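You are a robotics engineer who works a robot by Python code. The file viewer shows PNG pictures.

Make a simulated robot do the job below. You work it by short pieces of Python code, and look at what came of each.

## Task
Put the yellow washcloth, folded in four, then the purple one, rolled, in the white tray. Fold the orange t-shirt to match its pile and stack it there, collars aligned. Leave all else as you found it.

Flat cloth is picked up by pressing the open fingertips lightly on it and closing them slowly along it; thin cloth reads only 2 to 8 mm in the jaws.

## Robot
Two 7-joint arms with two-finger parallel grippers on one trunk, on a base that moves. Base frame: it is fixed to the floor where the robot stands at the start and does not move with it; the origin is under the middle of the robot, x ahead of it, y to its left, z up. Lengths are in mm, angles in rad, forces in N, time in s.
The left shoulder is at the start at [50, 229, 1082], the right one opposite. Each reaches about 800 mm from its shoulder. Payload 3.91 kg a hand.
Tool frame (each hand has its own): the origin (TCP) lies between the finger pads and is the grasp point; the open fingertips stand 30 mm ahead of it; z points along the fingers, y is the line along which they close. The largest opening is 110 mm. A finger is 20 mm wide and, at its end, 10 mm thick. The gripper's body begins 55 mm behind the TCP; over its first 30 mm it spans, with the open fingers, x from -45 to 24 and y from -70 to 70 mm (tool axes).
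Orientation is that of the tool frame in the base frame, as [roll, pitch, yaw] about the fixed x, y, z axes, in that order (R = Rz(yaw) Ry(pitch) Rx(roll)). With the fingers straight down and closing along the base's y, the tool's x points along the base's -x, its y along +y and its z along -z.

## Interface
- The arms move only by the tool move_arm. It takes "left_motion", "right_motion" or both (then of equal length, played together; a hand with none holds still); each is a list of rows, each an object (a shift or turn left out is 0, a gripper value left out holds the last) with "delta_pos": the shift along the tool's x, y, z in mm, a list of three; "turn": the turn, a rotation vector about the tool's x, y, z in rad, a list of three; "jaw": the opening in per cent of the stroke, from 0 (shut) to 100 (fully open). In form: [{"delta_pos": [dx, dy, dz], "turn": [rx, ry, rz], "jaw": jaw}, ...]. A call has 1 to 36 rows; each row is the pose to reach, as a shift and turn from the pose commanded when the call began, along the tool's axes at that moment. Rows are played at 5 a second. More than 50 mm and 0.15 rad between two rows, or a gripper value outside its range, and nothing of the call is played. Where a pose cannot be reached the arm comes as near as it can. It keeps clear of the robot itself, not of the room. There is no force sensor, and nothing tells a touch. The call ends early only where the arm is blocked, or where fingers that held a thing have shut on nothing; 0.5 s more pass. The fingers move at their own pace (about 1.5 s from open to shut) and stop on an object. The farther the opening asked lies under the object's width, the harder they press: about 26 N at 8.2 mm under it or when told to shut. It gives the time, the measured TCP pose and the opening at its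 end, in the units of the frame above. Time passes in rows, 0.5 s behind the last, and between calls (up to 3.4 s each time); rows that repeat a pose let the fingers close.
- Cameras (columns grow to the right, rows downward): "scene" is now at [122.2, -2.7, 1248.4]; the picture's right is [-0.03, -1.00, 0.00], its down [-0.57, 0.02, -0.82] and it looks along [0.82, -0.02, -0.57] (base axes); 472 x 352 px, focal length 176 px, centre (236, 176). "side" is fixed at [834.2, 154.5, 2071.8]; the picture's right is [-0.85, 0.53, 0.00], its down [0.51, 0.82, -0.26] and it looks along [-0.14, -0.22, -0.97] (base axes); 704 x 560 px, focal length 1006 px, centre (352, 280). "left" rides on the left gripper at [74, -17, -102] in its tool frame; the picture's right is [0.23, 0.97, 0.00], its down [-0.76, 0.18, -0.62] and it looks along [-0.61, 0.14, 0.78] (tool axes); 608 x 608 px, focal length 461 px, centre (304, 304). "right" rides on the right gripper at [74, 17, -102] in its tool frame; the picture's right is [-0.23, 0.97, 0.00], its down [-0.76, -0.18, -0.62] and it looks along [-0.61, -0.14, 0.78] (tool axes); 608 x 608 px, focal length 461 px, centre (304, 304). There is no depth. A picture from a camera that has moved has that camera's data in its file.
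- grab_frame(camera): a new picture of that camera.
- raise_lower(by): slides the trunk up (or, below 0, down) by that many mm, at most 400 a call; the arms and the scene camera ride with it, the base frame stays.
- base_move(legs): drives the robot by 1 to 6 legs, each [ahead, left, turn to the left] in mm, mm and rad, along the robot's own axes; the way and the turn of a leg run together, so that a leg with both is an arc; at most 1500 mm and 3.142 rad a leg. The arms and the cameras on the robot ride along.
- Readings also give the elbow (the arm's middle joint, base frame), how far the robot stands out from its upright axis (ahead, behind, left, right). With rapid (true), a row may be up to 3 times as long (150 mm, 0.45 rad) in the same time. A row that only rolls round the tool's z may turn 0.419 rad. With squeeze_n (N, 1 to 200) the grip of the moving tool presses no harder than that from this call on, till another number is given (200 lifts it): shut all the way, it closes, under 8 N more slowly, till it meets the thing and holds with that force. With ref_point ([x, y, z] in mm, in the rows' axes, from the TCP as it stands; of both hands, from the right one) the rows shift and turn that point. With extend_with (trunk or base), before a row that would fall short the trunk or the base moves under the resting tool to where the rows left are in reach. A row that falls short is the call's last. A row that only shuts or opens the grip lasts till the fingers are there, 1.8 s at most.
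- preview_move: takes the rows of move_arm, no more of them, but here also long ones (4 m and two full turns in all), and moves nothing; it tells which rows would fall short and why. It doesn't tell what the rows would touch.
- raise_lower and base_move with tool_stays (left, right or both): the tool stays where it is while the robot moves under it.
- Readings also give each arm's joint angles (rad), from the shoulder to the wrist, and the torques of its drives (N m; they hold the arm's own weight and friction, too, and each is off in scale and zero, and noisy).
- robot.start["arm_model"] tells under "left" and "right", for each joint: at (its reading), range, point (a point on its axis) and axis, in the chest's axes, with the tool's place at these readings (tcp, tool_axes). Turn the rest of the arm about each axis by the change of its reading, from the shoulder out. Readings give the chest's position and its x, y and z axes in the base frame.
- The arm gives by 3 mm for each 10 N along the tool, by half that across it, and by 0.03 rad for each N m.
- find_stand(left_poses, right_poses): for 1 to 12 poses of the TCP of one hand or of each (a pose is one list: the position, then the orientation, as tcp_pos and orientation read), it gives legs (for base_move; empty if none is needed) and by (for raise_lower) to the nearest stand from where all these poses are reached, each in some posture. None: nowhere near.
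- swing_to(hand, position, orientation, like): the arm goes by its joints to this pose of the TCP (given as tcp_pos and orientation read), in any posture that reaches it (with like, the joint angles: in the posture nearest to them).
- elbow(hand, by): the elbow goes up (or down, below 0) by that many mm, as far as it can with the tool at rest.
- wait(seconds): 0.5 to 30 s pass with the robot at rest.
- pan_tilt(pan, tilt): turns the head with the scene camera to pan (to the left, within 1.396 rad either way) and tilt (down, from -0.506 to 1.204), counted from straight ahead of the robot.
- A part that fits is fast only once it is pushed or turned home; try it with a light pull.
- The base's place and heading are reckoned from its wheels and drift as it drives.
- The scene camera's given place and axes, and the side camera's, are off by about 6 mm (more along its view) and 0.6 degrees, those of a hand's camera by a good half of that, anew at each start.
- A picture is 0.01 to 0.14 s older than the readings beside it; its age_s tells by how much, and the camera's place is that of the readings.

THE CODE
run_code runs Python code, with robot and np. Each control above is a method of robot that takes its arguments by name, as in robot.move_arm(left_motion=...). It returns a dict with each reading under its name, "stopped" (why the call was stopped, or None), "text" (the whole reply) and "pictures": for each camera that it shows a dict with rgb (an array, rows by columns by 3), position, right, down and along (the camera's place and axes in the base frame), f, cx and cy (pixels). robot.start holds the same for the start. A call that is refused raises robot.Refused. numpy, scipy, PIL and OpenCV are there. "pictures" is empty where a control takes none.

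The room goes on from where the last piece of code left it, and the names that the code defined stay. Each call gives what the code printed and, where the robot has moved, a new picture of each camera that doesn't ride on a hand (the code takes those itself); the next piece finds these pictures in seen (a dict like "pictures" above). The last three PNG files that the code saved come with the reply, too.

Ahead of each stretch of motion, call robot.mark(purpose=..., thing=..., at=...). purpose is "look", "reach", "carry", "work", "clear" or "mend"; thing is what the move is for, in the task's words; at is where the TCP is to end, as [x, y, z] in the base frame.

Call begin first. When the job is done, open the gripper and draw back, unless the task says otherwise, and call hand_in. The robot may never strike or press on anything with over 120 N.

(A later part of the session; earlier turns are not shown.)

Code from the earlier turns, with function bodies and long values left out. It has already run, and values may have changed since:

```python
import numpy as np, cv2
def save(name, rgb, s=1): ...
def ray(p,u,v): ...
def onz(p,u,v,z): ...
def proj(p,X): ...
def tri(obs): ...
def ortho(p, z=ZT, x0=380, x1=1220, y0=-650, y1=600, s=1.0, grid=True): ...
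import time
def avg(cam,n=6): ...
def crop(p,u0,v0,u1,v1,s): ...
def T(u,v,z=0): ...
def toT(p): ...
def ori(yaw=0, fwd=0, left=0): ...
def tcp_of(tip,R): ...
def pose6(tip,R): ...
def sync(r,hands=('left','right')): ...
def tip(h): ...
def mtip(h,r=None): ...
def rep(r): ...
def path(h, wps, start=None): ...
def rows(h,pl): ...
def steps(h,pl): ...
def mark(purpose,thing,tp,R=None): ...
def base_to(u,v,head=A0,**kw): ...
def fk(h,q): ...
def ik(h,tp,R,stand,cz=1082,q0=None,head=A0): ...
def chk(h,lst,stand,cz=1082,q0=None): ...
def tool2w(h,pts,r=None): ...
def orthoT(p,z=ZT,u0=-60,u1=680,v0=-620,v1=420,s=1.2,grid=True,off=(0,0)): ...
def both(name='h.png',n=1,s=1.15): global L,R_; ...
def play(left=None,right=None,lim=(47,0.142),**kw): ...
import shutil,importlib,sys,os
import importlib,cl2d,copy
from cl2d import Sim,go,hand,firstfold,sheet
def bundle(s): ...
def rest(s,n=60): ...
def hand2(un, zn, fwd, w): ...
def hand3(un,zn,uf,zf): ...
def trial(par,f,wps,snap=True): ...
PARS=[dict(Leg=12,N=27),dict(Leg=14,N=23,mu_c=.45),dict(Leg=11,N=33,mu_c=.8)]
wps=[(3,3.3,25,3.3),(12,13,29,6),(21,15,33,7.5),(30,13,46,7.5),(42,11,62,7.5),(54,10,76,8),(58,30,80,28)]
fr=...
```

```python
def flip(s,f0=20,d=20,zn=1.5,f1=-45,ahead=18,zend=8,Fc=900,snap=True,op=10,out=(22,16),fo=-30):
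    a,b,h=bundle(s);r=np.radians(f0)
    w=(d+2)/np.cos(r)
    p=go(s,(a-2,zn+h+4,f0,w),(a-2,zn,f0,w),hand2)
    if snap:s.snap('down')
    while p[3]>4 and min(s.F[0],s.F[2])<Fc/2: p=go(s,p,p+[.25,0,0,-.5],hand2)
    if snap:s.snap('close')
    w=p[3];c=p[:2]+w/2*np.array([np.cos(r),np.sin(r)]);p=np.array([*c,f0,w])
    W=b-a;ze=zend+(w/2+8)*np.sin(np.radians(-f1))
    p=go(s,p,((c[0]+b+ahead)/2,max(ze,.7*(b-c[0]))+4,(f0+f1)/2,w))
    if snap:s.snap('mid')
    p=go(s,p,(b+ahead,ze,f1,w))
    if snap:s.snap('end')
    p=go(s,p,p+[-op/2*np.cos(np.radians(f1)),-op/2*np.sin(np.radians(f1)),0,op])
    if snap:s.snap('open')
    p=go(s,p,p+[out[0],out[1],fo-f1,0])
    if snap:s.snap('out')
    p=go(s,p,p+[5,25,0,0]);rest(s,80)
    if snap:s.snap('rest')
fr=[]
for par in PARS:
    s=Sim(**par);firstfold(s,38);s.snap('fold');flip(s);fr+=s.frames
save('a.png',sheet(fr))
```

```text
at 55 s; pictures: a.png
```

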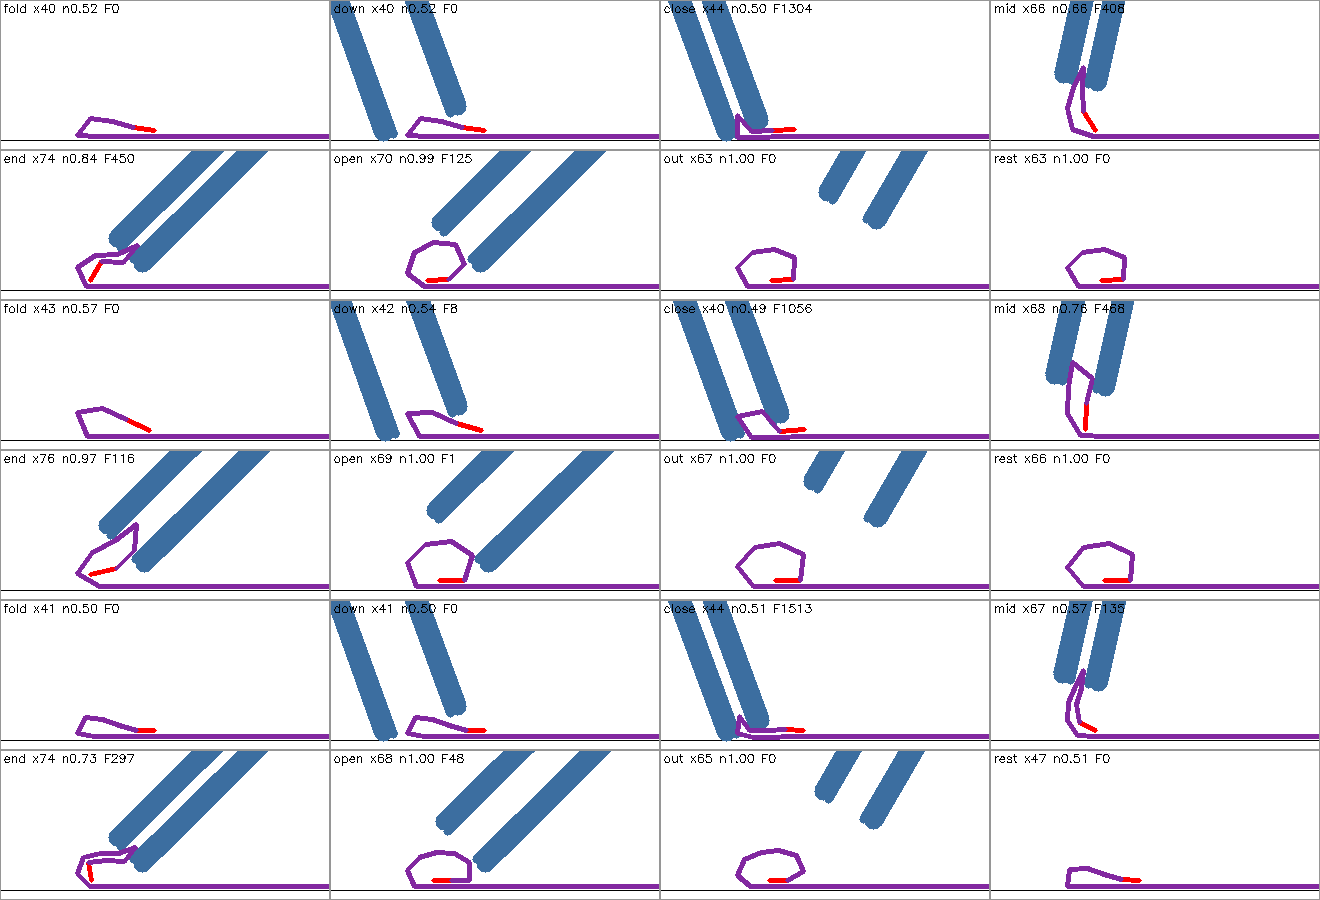

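```python
S1=[]
for par in PARS:
    s=Sim(**par);firstfold(s,42);flip(s,ahead=24,snap=False);s.snap('1');S1.append(s)
def rail(u,z,ang):
    a=np.radians(ang);d=np.array([np.cos(a),-np.sin(a)]);n=np.array([np.sin(a),np.cos(a)]);c=np.array([u,z])
    return np.array([[*(c+n*3-d*3),*(c+n*3-d*85),3]])
def tipw(u,z):   # finger end seen across its 20 mm width
    return np.array([[u-8,z+2,u+8,z+2,2],[u-8,z+2,u-8,z+60,2],[u+8,z+2,u+8,z+60,2]])
fr=[]
for s0 in S1:
    s=copy.deepcopy(s0)
    for k in range(3):
        a,b,h=bundle(s);m=(a+b)/2;g=.72*h;tn=np.tan(np.radians(15))
        p=go(s,(m+6,h+5,15),(m+6,g,15),rail)
        L_=55
        p=go(s,p,(m+6+L_,g-L_/2*tn+1,15),rail);s.snap('half')
        if k==0 or 1:p=go(s,p,(m+6+2*L_,max(4,g-L_*tn+3),15),rail)
        p=go(s,p,p+[0,30,0],rail);rest(s);s.snap('rest')
    fr+=s.frames+[s.frames[-1]]
save('a.png',sheet(fr))
fr=[]
for s0 in S1:
    s=copy.deepcopy(s0)
    for k in range(4):
        a,b,h=bundle(s);m=(a+b)/2;g=.68*h
        p=go(s,(m-12,h+5),(m-12,g),tipw)
        p=go(s,p,(m+18,g+2),tipw)
        p=go(s,p,(m+48,g),tipw)
        if k<3:s.snap('end')
        p=go(s,p,p+[5,30],tipw);rest(s);s.snap('rest')
    fr+=s.frames
save('b.png',sheet(fr))
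```

```text
at 55 s; pictures: a.png, b.png
```

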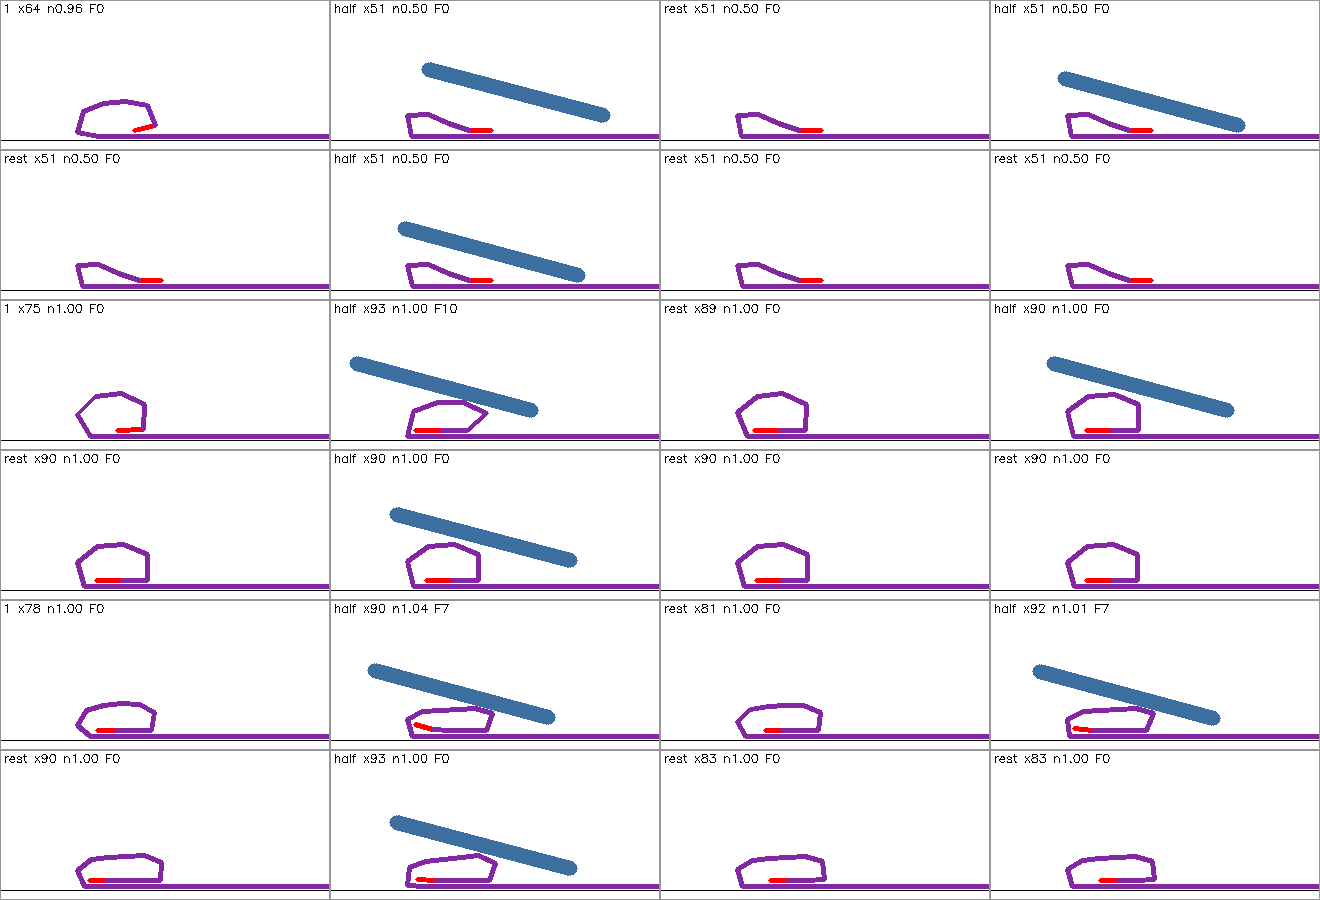

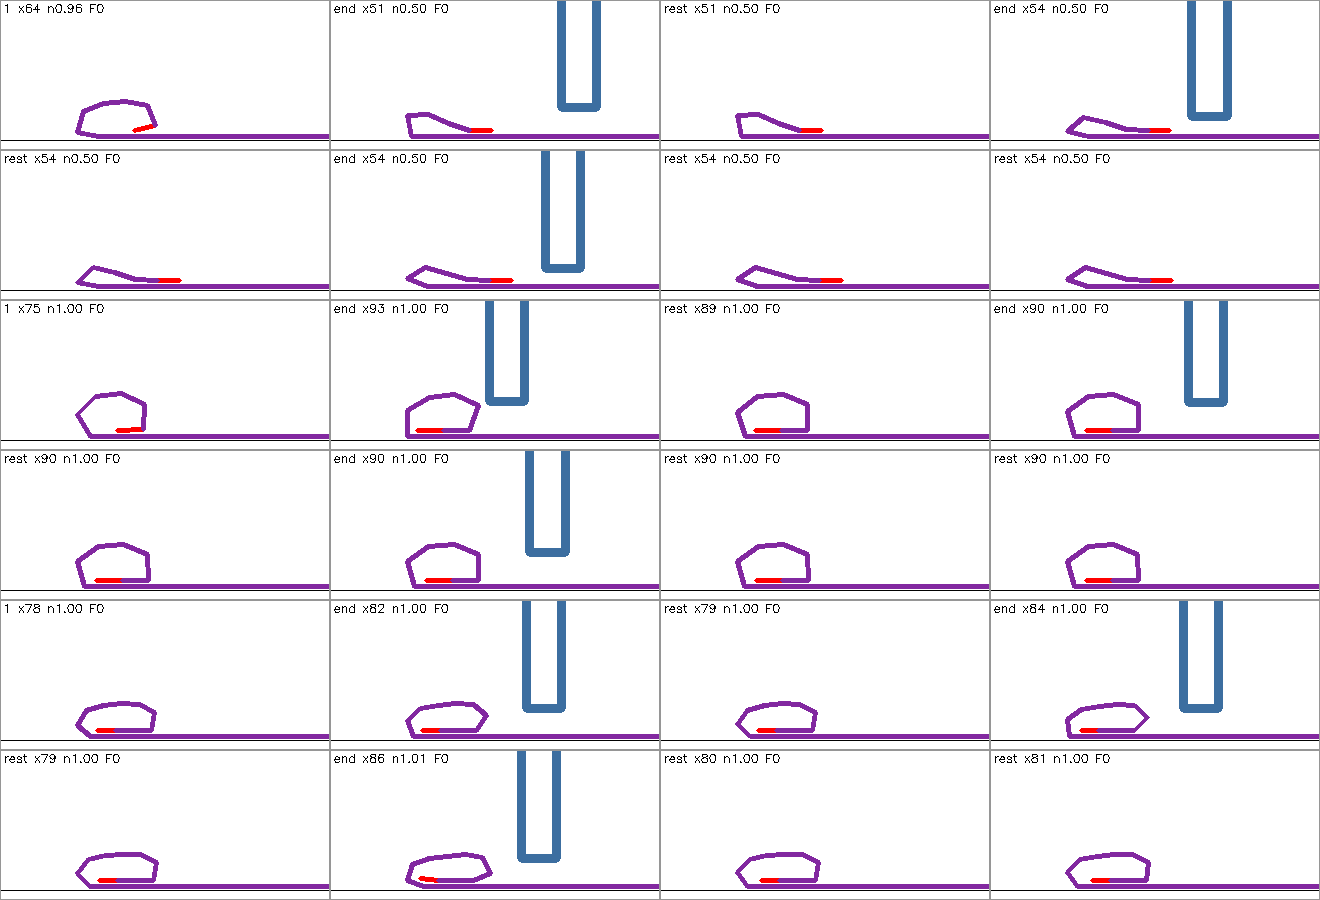

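```python
def whole(par,f=42,f0=30,f1=-45,frac=.75,ah=.6,snap=False,n=5,zend=8,Fc=900):
    s=Sim(**par);firstfold(s,f);flip(s,ahead=20,snap=False);s.snap('1');log=[]
    for k in range(n):
        a,b,h=bundle(s)
        if s.x[-1,0]-b<2: break
        flip(s,f0=f0,d=frac*(b-a),f1=f1,ahead=ah*(b-a),snap=snap,zend=zend,op=14,Fc=Fc)
        if not snap:s.snap('rest')
    return s
t0=time.time();fr=[]
for par in PARS:
    s=whole(par,f=40,n=7);fr+=(s.frames+[s.frames[-1]]*8)[:8]
save('a.png',sheet(fr));print(time.time()-t0)
s=whole(PARS[1],f=40,n=3,snap=True);save('b.png',sheet(s.frames))
```

```text
29.828838109970093
at 55 s; pictures: a.png, b.png
```

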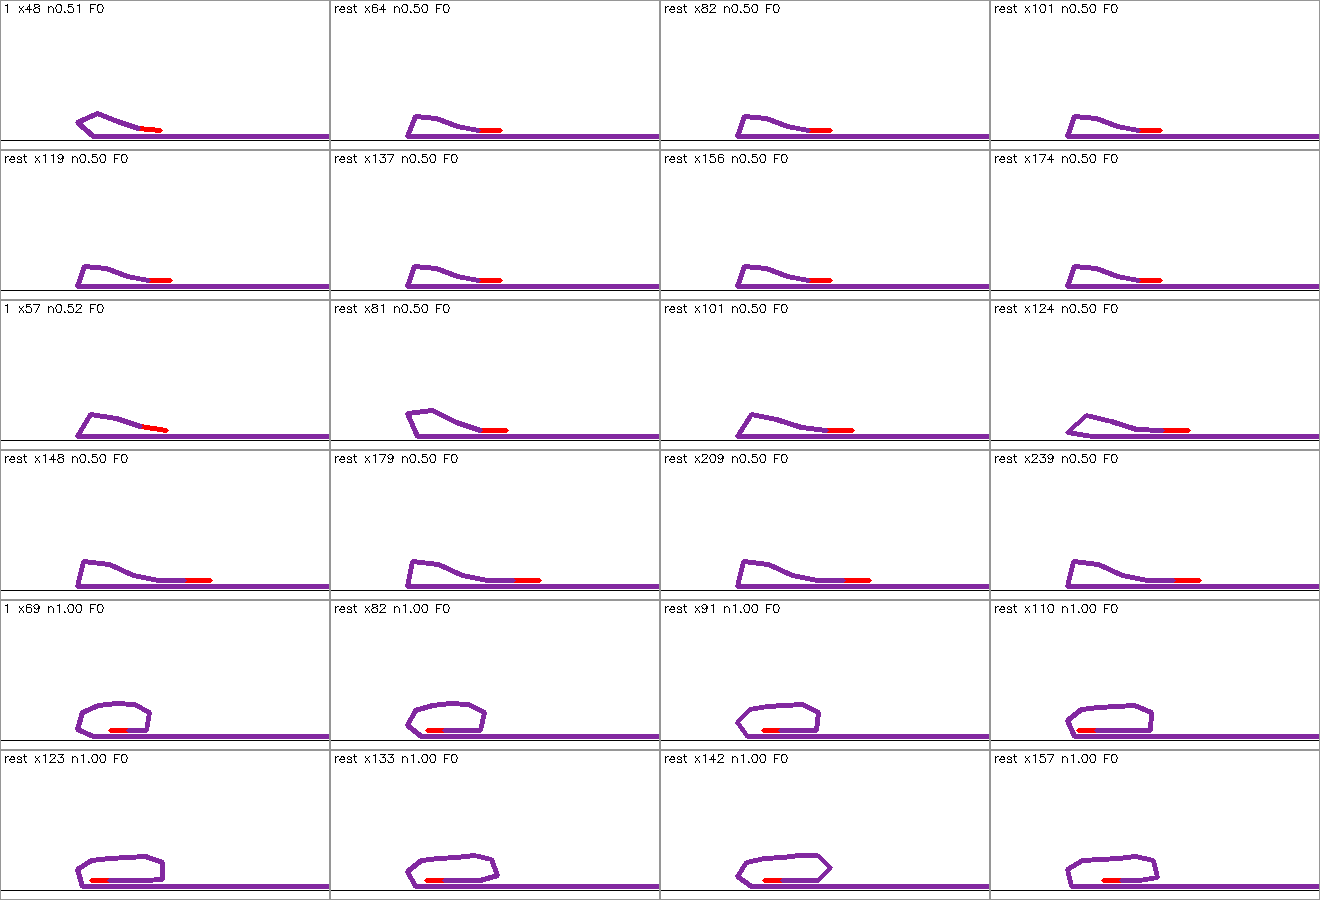

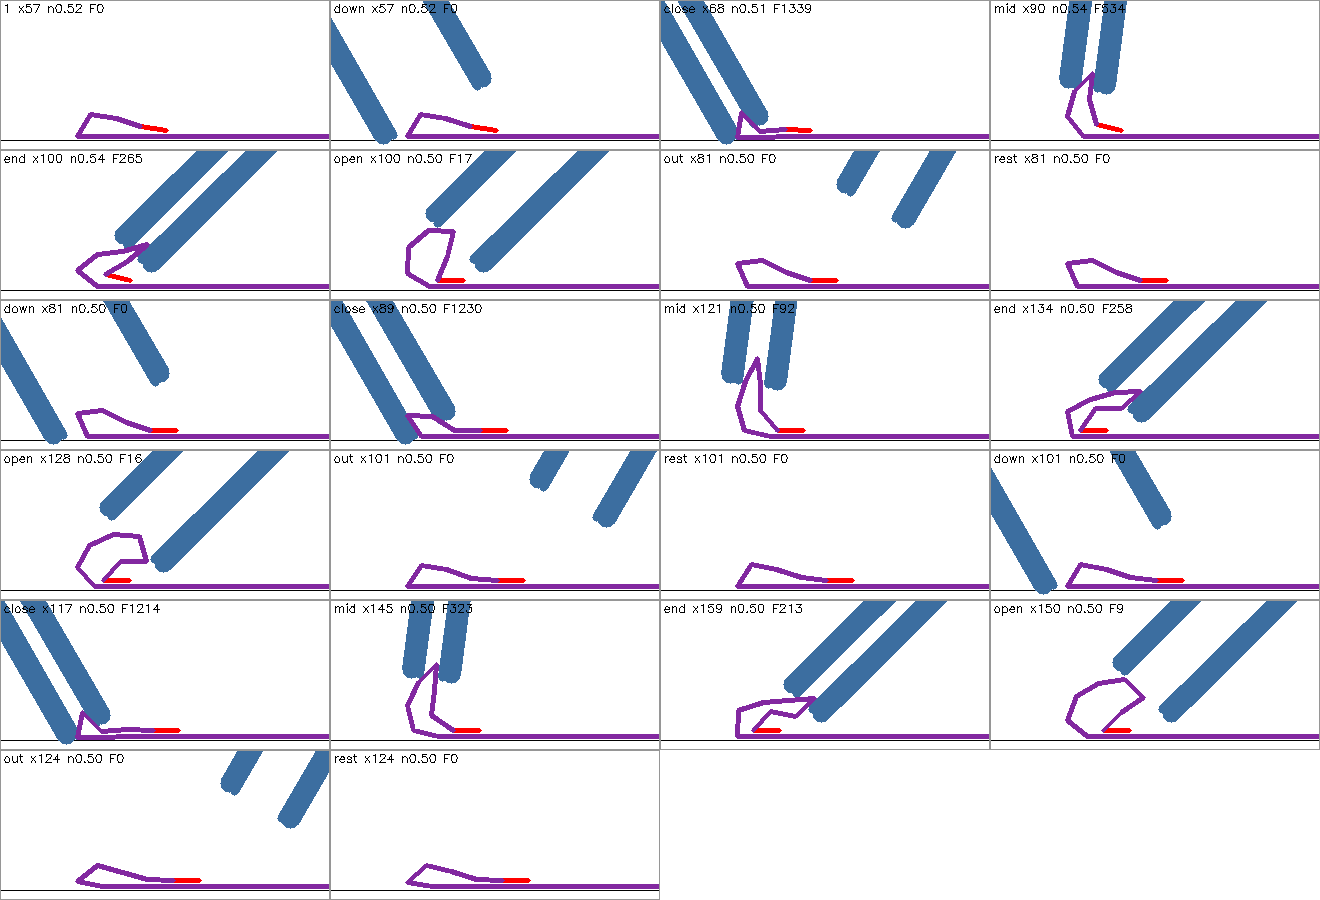

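```python
s2=open('cl2d.py').read()
s2=s2.replace("s.F=np.zeros(len(caps));np.add.at(s.F,j[m],-(k*g)[m])","s.F=np.zeros(len(caps));np.add.at(s.F,j[m],-(k*g)[m]);s.Fv=np.zeros((max(4,len(caps)),2));np.add.at(s.Fv,j[m],(-(k*g)[:,None]*n)[m])")
s2=s2.replace("range(14)","range(9)").replace("mx<.003","mx<.006")
s2+=r'''
def bundle(s):
    P=s.W@s.x;m=P[:,1]>3.4
    return P[:,0].min()-1.5,(P[m,0].max()+1.5 if m.any() else P[:,0].min()+20),P[:,1].max()+1.5
def rest(s,n=400):
    for i in range(n):
        s.step()
        if i>10 and np.abs(s.dx).max()<.012:break
def sq(s,fwd):
    y=np.array([np.cos(np.radians(fwd)),np.sin(np.radians(fwd))]);return min(s.Fv[0]@y,-s.Fv[2]@y)
def carry(s,a,b,st=.7):
    a=np.array(a,float);b=np.array(b,float);w=a[3];n=max(1,int(np.abs(hand(*a)-hand(*b[:3],w))[:,:2].max()/st))
    for i in range(1,n+1):
        p=a+(b-a)*i/n
        if sq(s,p[2])<700 and w>.5:w-=.2
        s.step(hand(p[0],p[1],p[2],w))
    return np.array([*b[:3],w])
KEYS=['f0','d','zf','um','zm','ue','ze','f1','op','fo']
def flip(s,P,noise=(0,0),snap=False):
    # f0: lean at the grip; d: far finger's place from the roll's back (share of width); zf: near finger's lift while closing
    f0,d,zf,um,zm,ue,ze,f1,op,fo=P
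    a,b,h=bundle(s);W=b-a;a+=noise[0];r=np.radians(f0);y=np.array([np.cos(r),np.sin(r)])
    w=(d*W+3)/y[0];zn=max(4*y[1]+.5,3-w*y[1])+noise[1]
    p=go(s,(a-3+w/2*y[0],zn+h+2+w/2*y[1],f0,w),(a-3+w/2*y[0],zn+w/2*y[1],f0,w),st=.8)
    if snap:s.snap('down')
    while p[3]>2 and sq(s,f0)<900:
        p=p+[0,0,0,-.7];p[0]-=.35*y[0]*zf;p[1]-=.35*y[1]
        if s.Fv[2:,1].sum()<-1500:p[1]+=.3
        s.step(hand(*p))
    if snap:s.snap('close')
    p=carry(s,p,(a+um*W,zm*W+h*.3,(f0+f1)/2,0))
    if snap:s.snap('mid')
    r=np.radians(-f1);p=carry(s,p,(a+ue*W,3+ze+(p[3]/2+8)*np.sin(r)+noise[1],f1,0))
    if snap:s.snap('end')
    p=go(s,p,p+[-op/2*np.cos(r),op/2*np.sin(r),0,op],st=.7)
    if snap:s.snap('open')
    p=go(s,p,p+[25*np.sin(np.radians(fo)),25*np.cos(np.radians(fo)),0,0],st=1)
    if snap:s.snap('out')
    rest(s)
    if snap:s.snap('rest')
def wind(s):
    # turns of the cloth about the roll's middle
    a,b,h=bundle(s);P=s.W@s.x;m=P[:,0]<b+1;e=np.diff(s.x,axis=0);an=np.unwrap(np.arctan2(e[:,1],e[:,0]));return -(an[-1]-an[0])/-2/np.pi*-1
'''
open('cl2d.py','w').write(s2);importlib.reload(cl2d)
open('opt.py','w').write(r'''
import os;os.environ['OMP_NUM_THREADS']=os.environ['OPENBLAS_NUM_THREADS']='1'
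import numpy as np,copy,pickle,time,multiprocessing as mp
from cl2d import *
PARS=[dict(Leg=12,N=27),dict(Leg=14,N=23,mu_c=.45),dict(Leg=11,N=31,mu_c=.8),dict(Leg=13,N=25,mu_c=.6,mu_t=.35)]
NO=[(0,0),(1.5,.5),(-1.5,0),(1,-.3)]
lo=np.array([5,.35,-.5,.5,.5,1.2,1,-55,6,10]);hi=np.array([45,1.15,1,1.5,1.3,2.3,14,-25,25,70])
def ev(a):
    P,S=a;sc=[];out=[]
    for s0,no in zip(S,NO):
        s=copy.deepcopy(s0);n0=s.turns();flip(s,P,no);a_,b,h=bundle(s)
        sc.append(min(s.turns()-n0,.55)-.006*(b-a_)+.002*min(h,.75*(b-a_)));out.append(s)
    return .6*np.mean(sc)+.4*min(sc),out
if __name__=='__main__':
    rng=np.random.default_rng(0);S=[]
    for par,f in zip(PARS,(40,42,38,41)):
        s=Sim(**par);firstfold(s,f);rest(s);S.append(s)
    m=np.array([22,.55,.3,.9,.9,1.7,6,-45,12,45.]);res=[]
    with mp.Pool(2) as pool:
        for st in range(4):
            sd=(hi-lo)*.25;allr=[]
            for g in range(5):
                X=np.clip(m+sd*rng.standard_normal((22,10)),lo,hi);X[0]=m
                R=pool.map(ev,[(x,S) for x in X]);allr+=[(r[0],x,r[1]) for r,x in zip(R,X)];allr.sort(key=lambda t:-t[0])
                E=np.array([t[1] for t in allr[:7]]);m=E.mean(0);sd=.6*sd+.4*E.std(0)
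                print(st,g,'best %.2f top7 %.2f mean-pt %.2f'%(allr[0][0],np.mean([t[0] for t in allr[:7]]),R[0][0]),np.round(allr[0][1],2),[round(s.turns(),2) for s in allr[0][2]],flush=True)
            res.append((S,[(t[0],t[1],[s.turns() for s in t[2]]) for t in allr],allr[0][2]));S=allr[0][2];pickle.dump(res,open('res.pk','wb'))
''')
import subprocess
pr_=subprocess.Popen([sys.executable,'opt.py'],stdout=open('opt.log','w'),stderr=subprocess.STDOUT)
time.sleep(100);print(open('opt.log').read())
```

```text
Traceback (most recent call last):
  File "code41", line 49, in <module>
    open('cl2d.py','w').write(s2);importlib.reload(cl2d)
                                  ~~~~~~~~~~~~~~~~^^^^^^
ImportError: module cl2d not in sys.modules
at 55 s; pictures: none, as the robot has not moved
```

```python
M={};exec(s2,M)
Sim,go,hand,firstfold,sheet,bundle,rest,flip=[M[k] for k in 'Sim go hand firstfold sheet bundle rest flip'.split()]
PARS=[dict(Leg=12,N=27),dict(Leg=14,N=23,mu_c=.45),dict(Leg=11,N=31,mu_c=.8)]
NO=[(0,0),(1.5,.5),(-1.5,0)]
lo=np.array([5,.35,-.5,.5,.5,1.2,1,-55,6,10]);hi=np.array([45,1.15,1,1.5,1.3,2.3,14,-25,25,70])
def clone(s):
    t=copy.copy(s);t.x=s.x.copy();t.frames=[];return t
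def ev(P,S):
    sc=[];out=[]
    for s0,no in zip(S,NO):
        s=clone(s0);n0=s.turns();flip(s,P,no);a_,b,h=bundle(s)
        sc.append(min(s.turns()-n0,.55)-.006*(b-a_)+.002*min(h,.75*(b-a_)));out.append(s)
    return .6*np.mean(sc)+.4*min(sc),out
SS=[[]]
for par,f in zip(PARS,(40,42,38)):
    s=Sim(**par);firstfold(s,f);rest(s);SS[0].append(s)
rng=np.random.default_rng(0);ALL={}
np.set_printoptions(precision=2)
def search(st,m,secs,sc=.22):
    t0=time.time();A=ALL.setdefault(st,[]);k=0
    while time.time()-t0<secs:
        if len(A)==0:x=m
        elif len(A)<14:x=np.clip(m+(hi-lo)*sc*rng.standard_normal(10),lo,hi)
        else:
            E=np.array([t[1] for t in A[:6]]);x=np.clip(E.mean(0)+(.7*E.std(0)+.07*(hi-lo))*rng.standard_normal(10),lo,hi)
        v,o=ev(x,SS[st]);A.append((v,x,o));A.sort(key=lambda t:-t[0]);k+=1
    print('stage',st,len(A),'tried')
    for v,x,o in A[:8]:print('%.2f'%v,x,[(round(s.turns(),2).item(),int(bundle(s)[1]-bundle(s)[0]),int(bundle(s)[2])) for s in o])
search(0,np.array([22,.55,.3,.9,.9,1.7,6,-45,12,45.]),100)
```

```text
stage 0 42 tried
0.29 [ 16.86   0.9    0.03   0.7    1.21   1.69   3.04 -49.32  13.52  58.33] [(1.0, 43, 18), (1.0, 35, 22), (1.0, 34, 18)]
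0.28 [ 28.93   0.7    0.32   0.59   0.88   1.51   1.93 -43.29   9.62  31.41] [(1.0, 44, 17), (1.0, 35, 22), (1.0, 33, 18)]
0.27 [ 20.75   0.38   0.05   1.     0.93   1.87   5.72 -49.17  10.69  39.67] [(1.0, 43, 18), (1.0, 39, 20), (1.0, 35, 17)]
0.25 [ 25.43   0.55   0.23   1.02   0.77   1.61   5.29 -46.78  12.37  62.63] [(1.0, 53, 15), (1.0, 35, 22), (1.0, 32, 18)]
0.25 [ 27.89   0.54   0.11   0.71   1.03   1.7    6.78 -54.05  12.96  57.14] [(1.0, 53, 17), (1.0, 36, 22), (1.0, 34, 18)]
0.25 [ 24.43   0.64   0.14   0.81   1.12   1.72   4.1  -52.44  15.7   59.55] [(1.0, 53, 16), (1.0, 35, 22), (1.0, 33, 18)]
0.24 [ 24.86   0.55   0.1    0.79   0.64   1.71   2.26 -53.67   9.59  58.23] [(1.0, 43, 18), (1.0, 50, 20), (1.0, 34, 18)]
0.24 [ 21.99   0.72  -0.11   1.19   0.78   1.82   2.17 -43.91  11.44  53.41] [(1.0, 56, 14), (1.0, 34, 22), (1.0, 33, 18)]
at 55 s; pictures: none, as the robot has not moved
```

```python
SS.append(ALL[0][1][2])
search(1,np.array([25,.8,.2,.7,1.0,1.7,3,-48,13,50.]),200,sc=.28)
fr=[]
for st in (0,1):
  for i in (1,2):
    s=clone(SS[st][i]);s.snap();flip(s,ALL[st][1-st][1],NO[i],True);fr+=s.frames
save('a.png',sheet(fr))
```

```text
stage 1 70 tried
-0.24 [ 24.77   0.66  -0.05   0.56   0.96   1.21   2.17 -42.66  16.2   70.  ] [(1.0, 46, 16), (1.0, 50, 20), (1.0, 34, 18)]
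-0.24 [ 30.34   0.78   0.35   0.7    0.73   1.22   1.   -42.27  12.93  53.97] [(1.0, 49, 15), (1.0, 49, 20), (1.0, 34, 17)]
-0.25 [ 28.69   0.75   0.42   0.52   0.94   1.27   1.66 -44.46  14.67  52.13] [(1.0, 46, 16), (1.0, 52, 19), (1.0, 34, 17)]
-0.25 [ 24.73   0.64   0.2    0.71   0.96   1.26   1.   -44.21  11.39  46.99] [(1.0, 50, 15), (1.0, 49, 20), (1.0, 34, 18)]
-0.25 [ 25.33   0.74   0.33   0.58   0.78   1.2    3.32 -41.    15.58  67.52] [(1.0, 47, 16), (1.0, 53, 19), (1.0, 34, 17)]
-0.25 [ 22.65   0.79   0.62   0.89   1.27   1.26   2.63 -39.81  12.21  47.09] [(1.0, 52, 17), (1.0, 49, 20), (1.0, 34, 18)]
-0.25 [ 26.92   0.65   0.14   0.73   0.76   1.27   2.53 -38.62  12.97  67.42] [(1.0, 51, 15), (1.0, 49, 20), (1.0, 34, 18)]
-0.25 [ 23.01   0.86   0.47   0.7    0.89   1.44   2.57 -40.13  16.57  55.41] [(1.0, 46, 16), (1.0, 53, 18), (1.0, 34, 18)]
at 55 s; pictures: a.png
```

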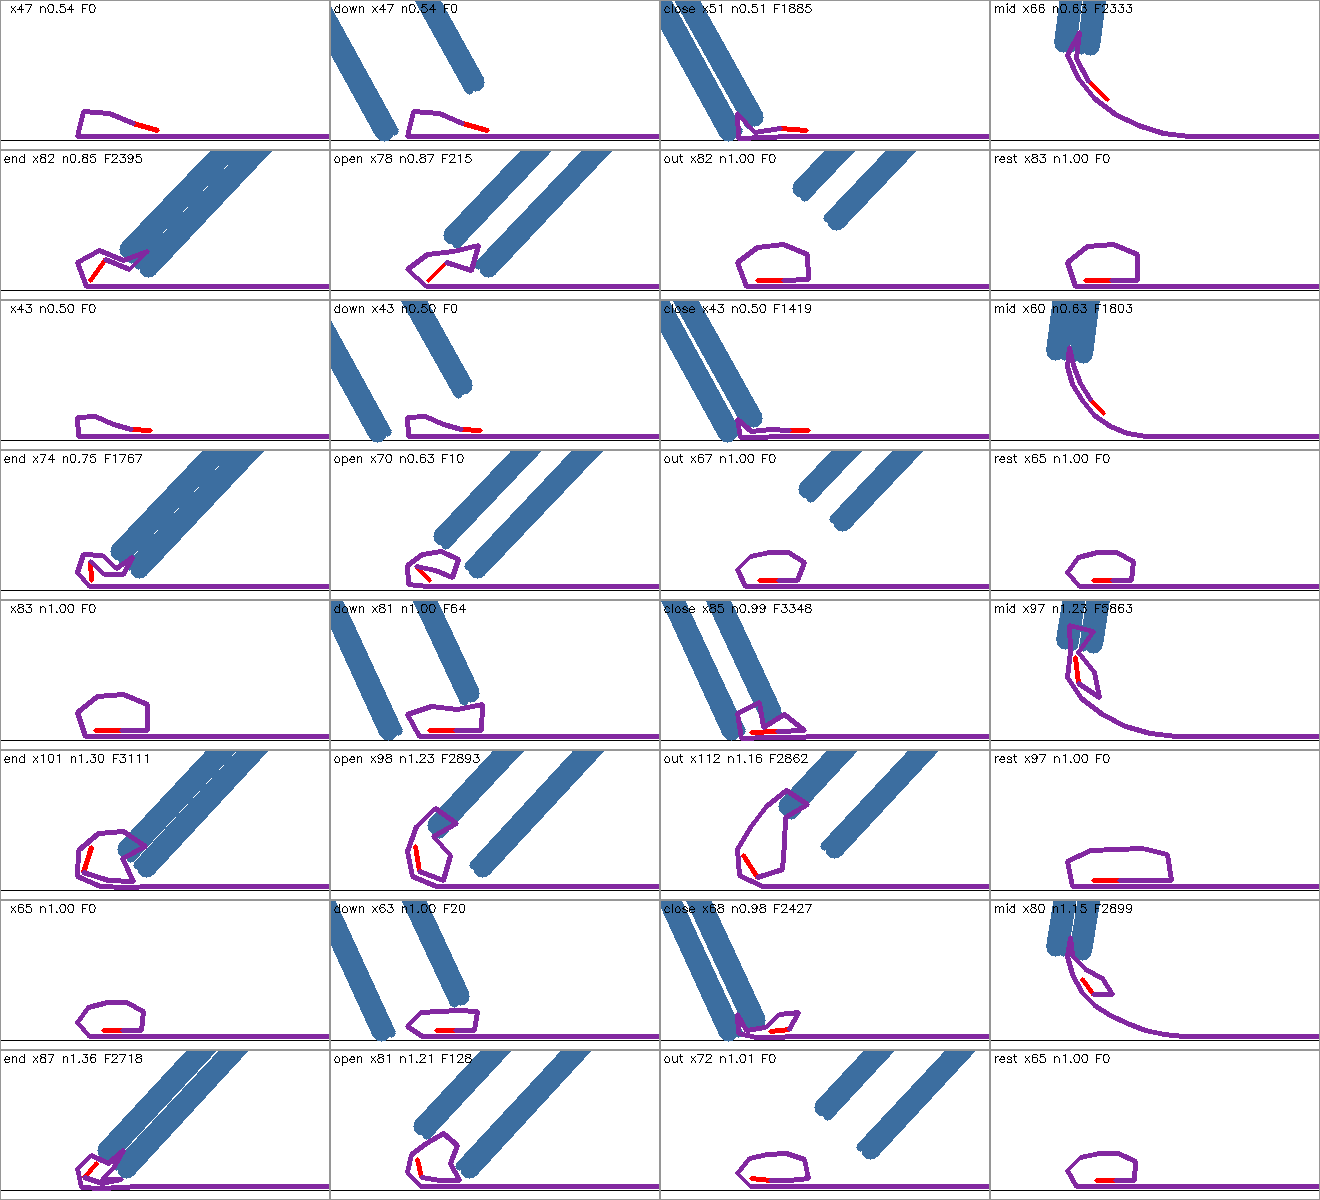

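```python
def palm(s,g0,g1,ang=15,L_=70,snap=True,x0=4):
    a,b,h=bundle(s);m=(a+b)/2;tn=np.tan(np.radians(ang));c=np.cos(np.radians(ang))
    x0=(b-a)/2+x0
    p=go(s,(m+x0,h+5,ang),(m+x0,g0-x0*tn,ang),rail)
    if snap:s.snap('down')
    for f in (.5,1):
        p=go(s,p,(m+x0+2*L_*c*f,max(4,g0+(g1-g0)*f-(x0+L_*c*f)*tn),ang),rail)
        if snap:s.snap('go')
    p=go(s,p,p+[0,30,0],rail);rest(s);s.snap('rest')
fr=[]
for ang in (0,-15):
  for s0 in SS[1]:
    s=clone(s0);palm(s,12,15,ang,60);fr+=s.frames
save('a.png',sheet(fr))
fr=[]
for s0 in SS[1]:
    s=clone(s0);palm(s,13,16,8,50);fr+=s.frames
for s0 in SS[1]:
    s=clone(s0);palm(s,10,13,0,60);fr+=s.frames
save('b.png',sheet(fr))
```

```text
at 55 s; pictures: a.png, b.png
```

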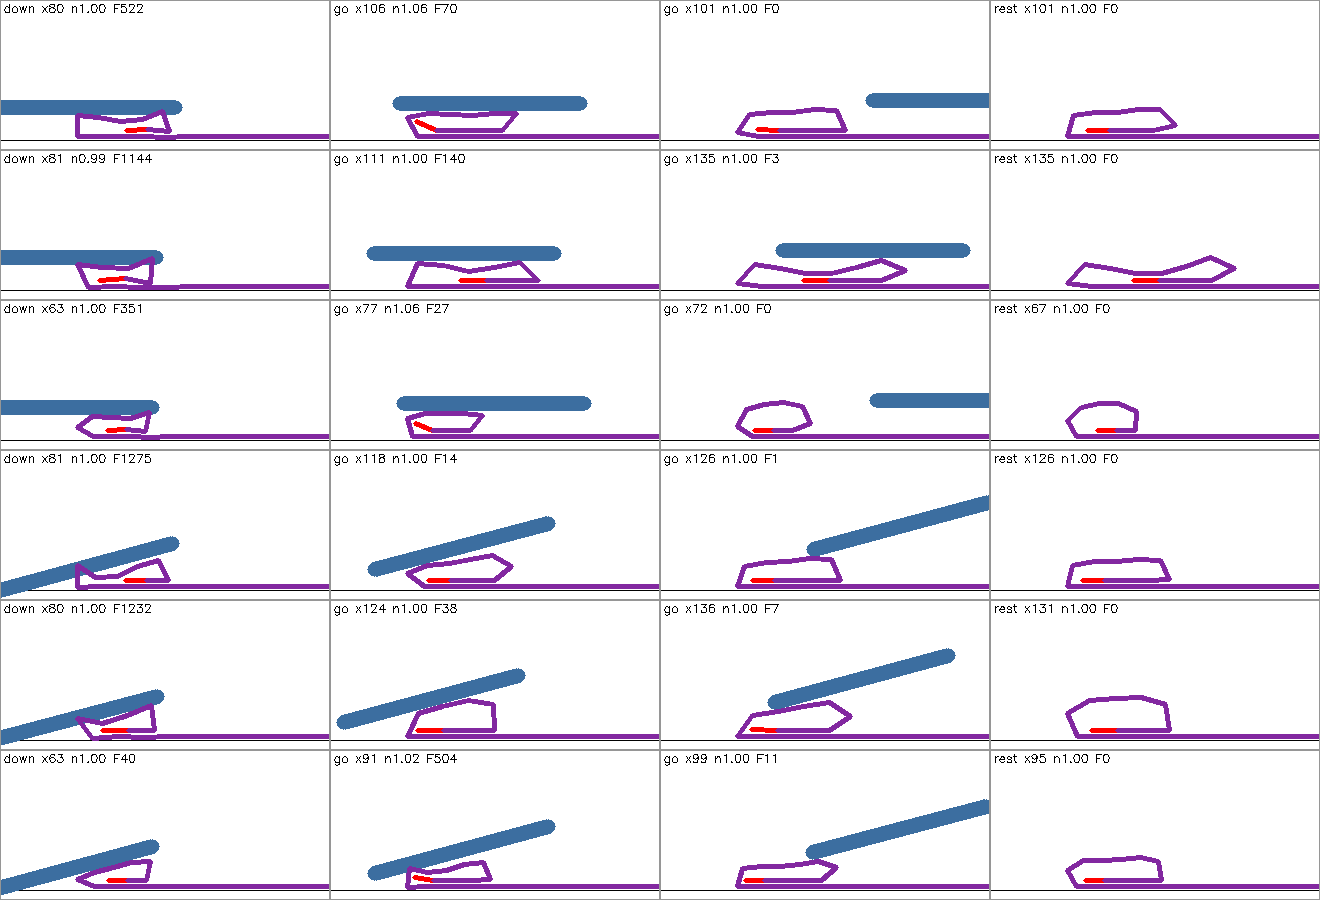

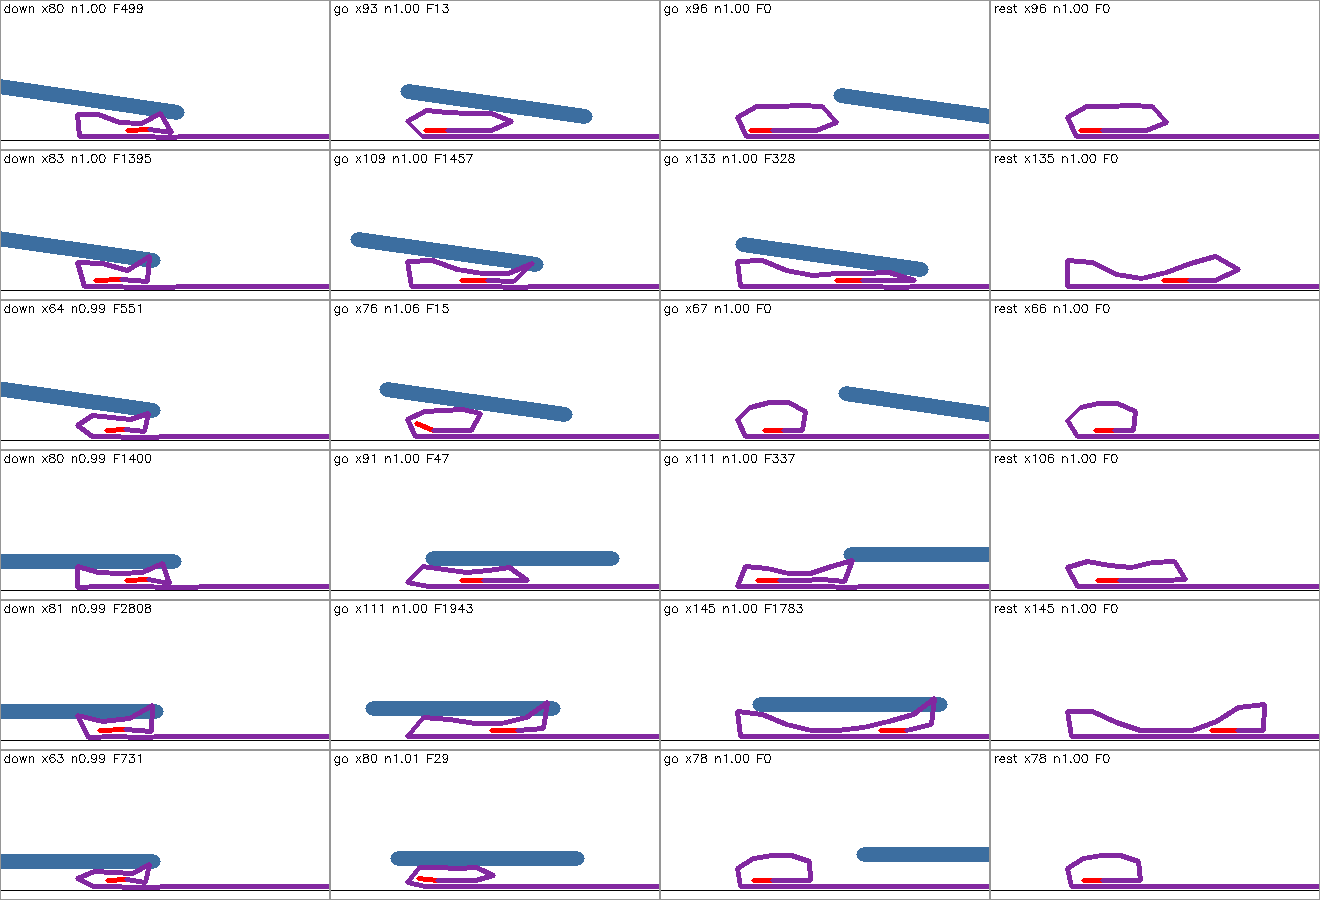

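```python
carry,sq=M['carry'],M['sq']
def fold1(par,g=24,ue=52,ze=16,f1=-35,sw=(30,4),snap=True,f0=4):
    s=Sim(**par);r=np.radians(f0)
    p=go(s,(g/2-2,8,f0,g+2),(g/2-2,1.6,f0,g+2))
    while p[3]>2 and sq(s,f0)<900:
        p=p+[.35,0,0,-.7];s.step(hand(*p))
    s.snap('close')
    p=carry(s,p,(p[0]+12,26,-15,0));p=carry(s,p,(ue,ze+3,f1,0));s.snap('end')
    p=go(s,p,p+[-2,3,10,16]);s.snap('open')
    p=go(s,p,p+[sw[0]/2,sw[1]/2,10,0]);s.snap('sweep')
    p=go(s,p,p+[sw[0]/2,sw[1]/2,10,0]);s.snap('sweep')
    p=go(s,p,p+[5,25,0,0]);rest(s);a,b,h=bundle(s);s.snap('W%d'%(b-a));return s
fr=[]
for par in PARS:
    for ue in (50,60): fr+=[fold1(par,ue=ue,ze=13,sw=(34,-2)).frames[i] for i in (0,1,3,5)]
save('a.png',sheet(fr))
```

```text
at 55 s; pictures: a.png
```

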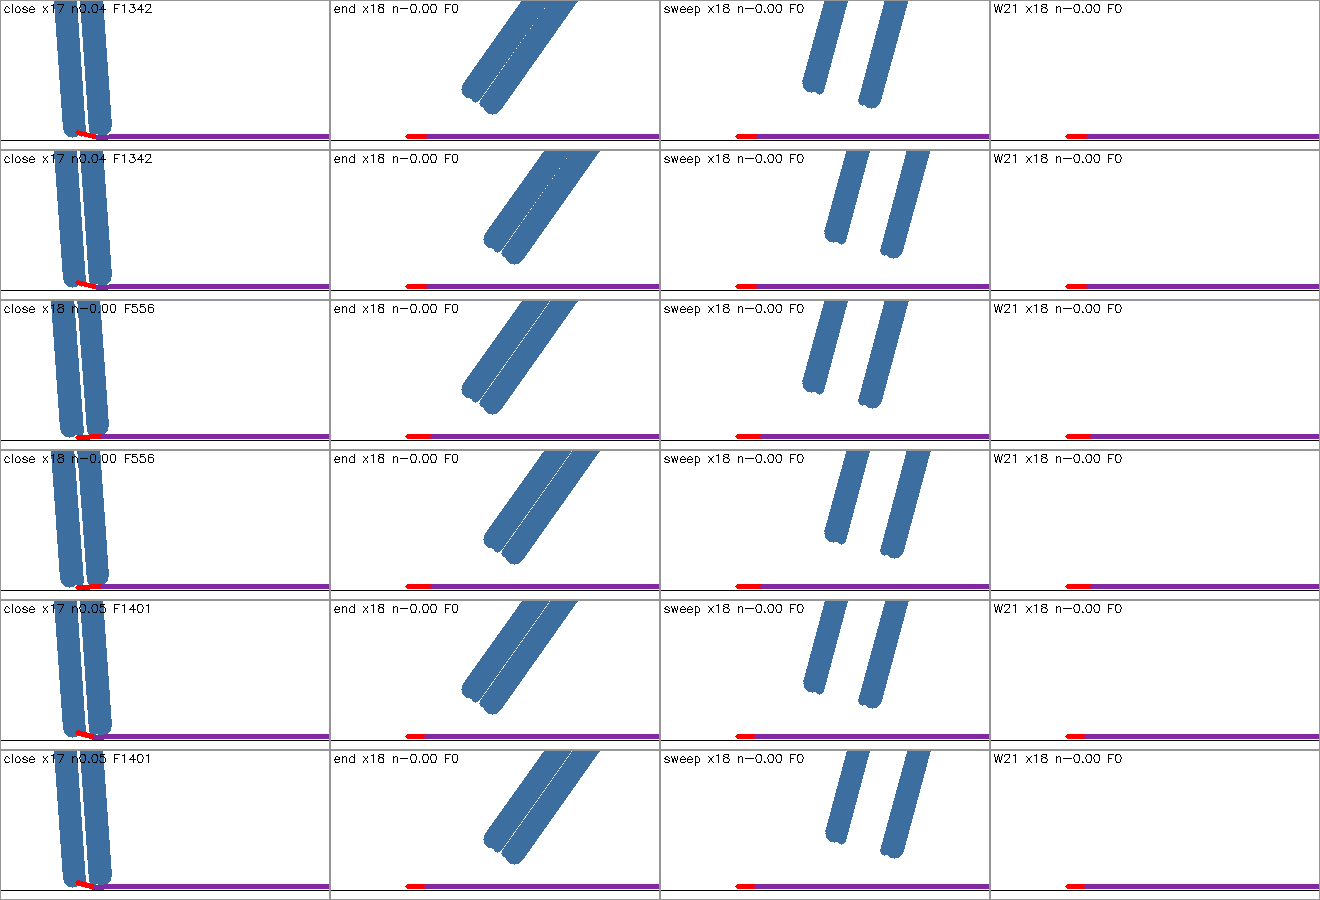

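```python
def fold1(par,g=28,ue=52,ze=16,f1=-35,sw=(30,4),f0=4):
    s=Sim(**par);r=np.radians(f0)
    p=np.array((g/2,2.2,f0,g));s.x[1,1]+=4;s.x[2,1]+=3;s.x[0,0]+=1.6;s.caps=hand(*p)
    while p[3]>2 and sq(s,f0)<900 if hasattr(s,'Fv') else True:
        p=p+[.35,0,0,-.7];s.step(hand(*p))
    s.snap('close')
    p=carry(s,p,(p[0]+10,24,-15,0));p=carry(s,p,(ue,ze+3,f1,0));s.snap('end')
    p=go(s,p,p+[-2,3,10,16]);s.snap('open')
    p=go(s,p,p+[sw[0]/2,sw[1]/2,10,0]);s.snap('sweep')
    p=go(s,p,p+[sw[0]/2,sw[1]/2,10,0]);s.snap('sweep')
    p=go(s,p,p+[5,25,0,0]);rest(s);a,b,h=bundle(s);s.snap('W%d'%(b-a));return s
fr=[]
for par in PARS:
    for ue in (48,58): s=fold1(par,ue=ue,ze=13,sw=(34,-2));fr+=[s.frames[i] for i in (0,1,3,5)]
save('a.png',sheet(fr))
```

```text
at 55 s; pictures: a.png
```

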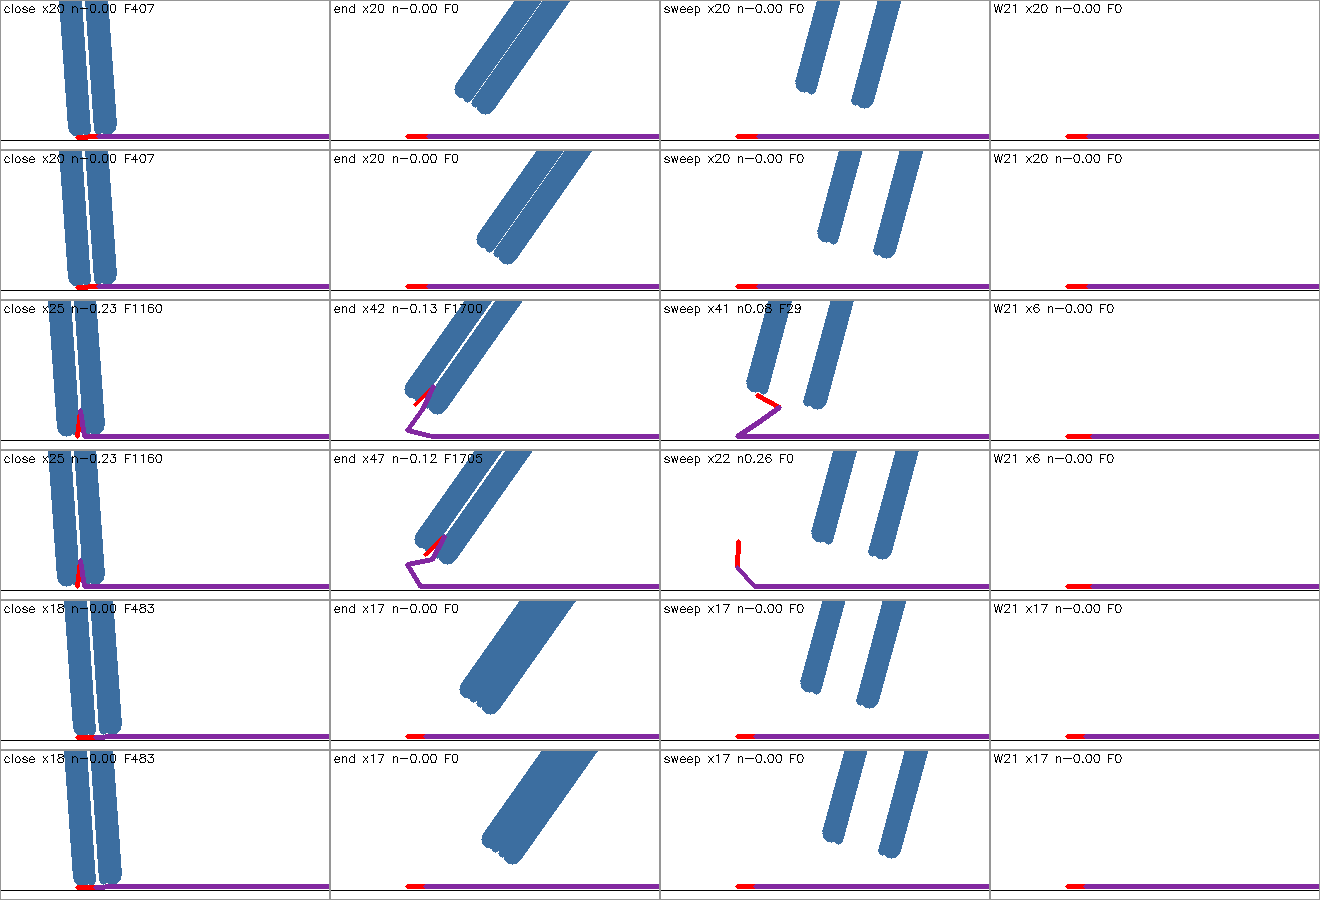

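```python
def key(u,z,th,w):
    # fingers seen end-on: 20 high, 10 thick, gap w; turned by th (top goes ahead)
    a=np.radians(th);y=np.array([np.cos(a),-np.sin(a)]);x=np.array([np.sin(a),np.cos(a)]);c=np.array([u,z]);o=[]
    for sg in(-1,1):
        p=c+sg*y*(w/2+2.5);o.append([*(p-x*7.5),*(p+x*7.5),2.5])
        p=c+sg*y*(w/2+6);o.append([*(p-x*6),*(p+x*6),4])
    return np.array(o)
def wind1(par,th=330,g=26,w=6.5):
    s=Sim(**par);k=1 if s.l>10.5 else 1
    s.x[:,0]-=2*s.l-4;s.x[0]=[-1.5,3];s.x[1]=[0,3+s.l*.95];s.x[2]=[2,1.8]
    s.x[3:,0]+=s.x[2,0]+s.l-s.x[3,0]
    p=np.array([0,13.,0,w]);s.caps=key(*p)
    for i in range(20):s.step(key(*p))
    p=go(s,p,(0,13,0,4.5),key);s.snap('pinch')
    p=go(s,p,(40,50,90,4.5),key);p=go(s,p,(90,45,th,4.5),key);p=go(s,p,(110,19,th,4.5),key);s.snap('wound')
    rest(s,600);a,b,h=bundle(s);s.snap('W%d h%d tail%d'%(b-a,h,s.x[-1,0]-(a+b)/2));return s
def wind2(s,th=330):
    a,b,h=bundle(s);m=(a+b)/2
    p=np.array([m,14,0,b-a+4]);s.step(key(*p))
    while p[3]>5 and min(s.F[0],s.F[2])<700: p=p-[0,0,0,.6];s.step(key(*p))
    s.snap('grip');w=p[3]
    p=go(s,p,(m+30,55,90,w),key);p=go(s,p,(m+80,55,th,w),key);p=go(s,p,(m+95,24,th,w),key);s.snap('wound')
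    rest(s,600);a,b,h=bundle(s);s.snap('W%d h%d tail%d'%(b-a,h,s.x[-1,0]-(a+b)/2))
fr=[]
for par in PARS:
  for th in (275,335):
    s=wind1(par,th);wind2(s,th);fr+=s.frames[1:3]+s.frames[4:]
save('a.png',sheet(fr))
```

```text
at 55 s; pictures: a.png
```

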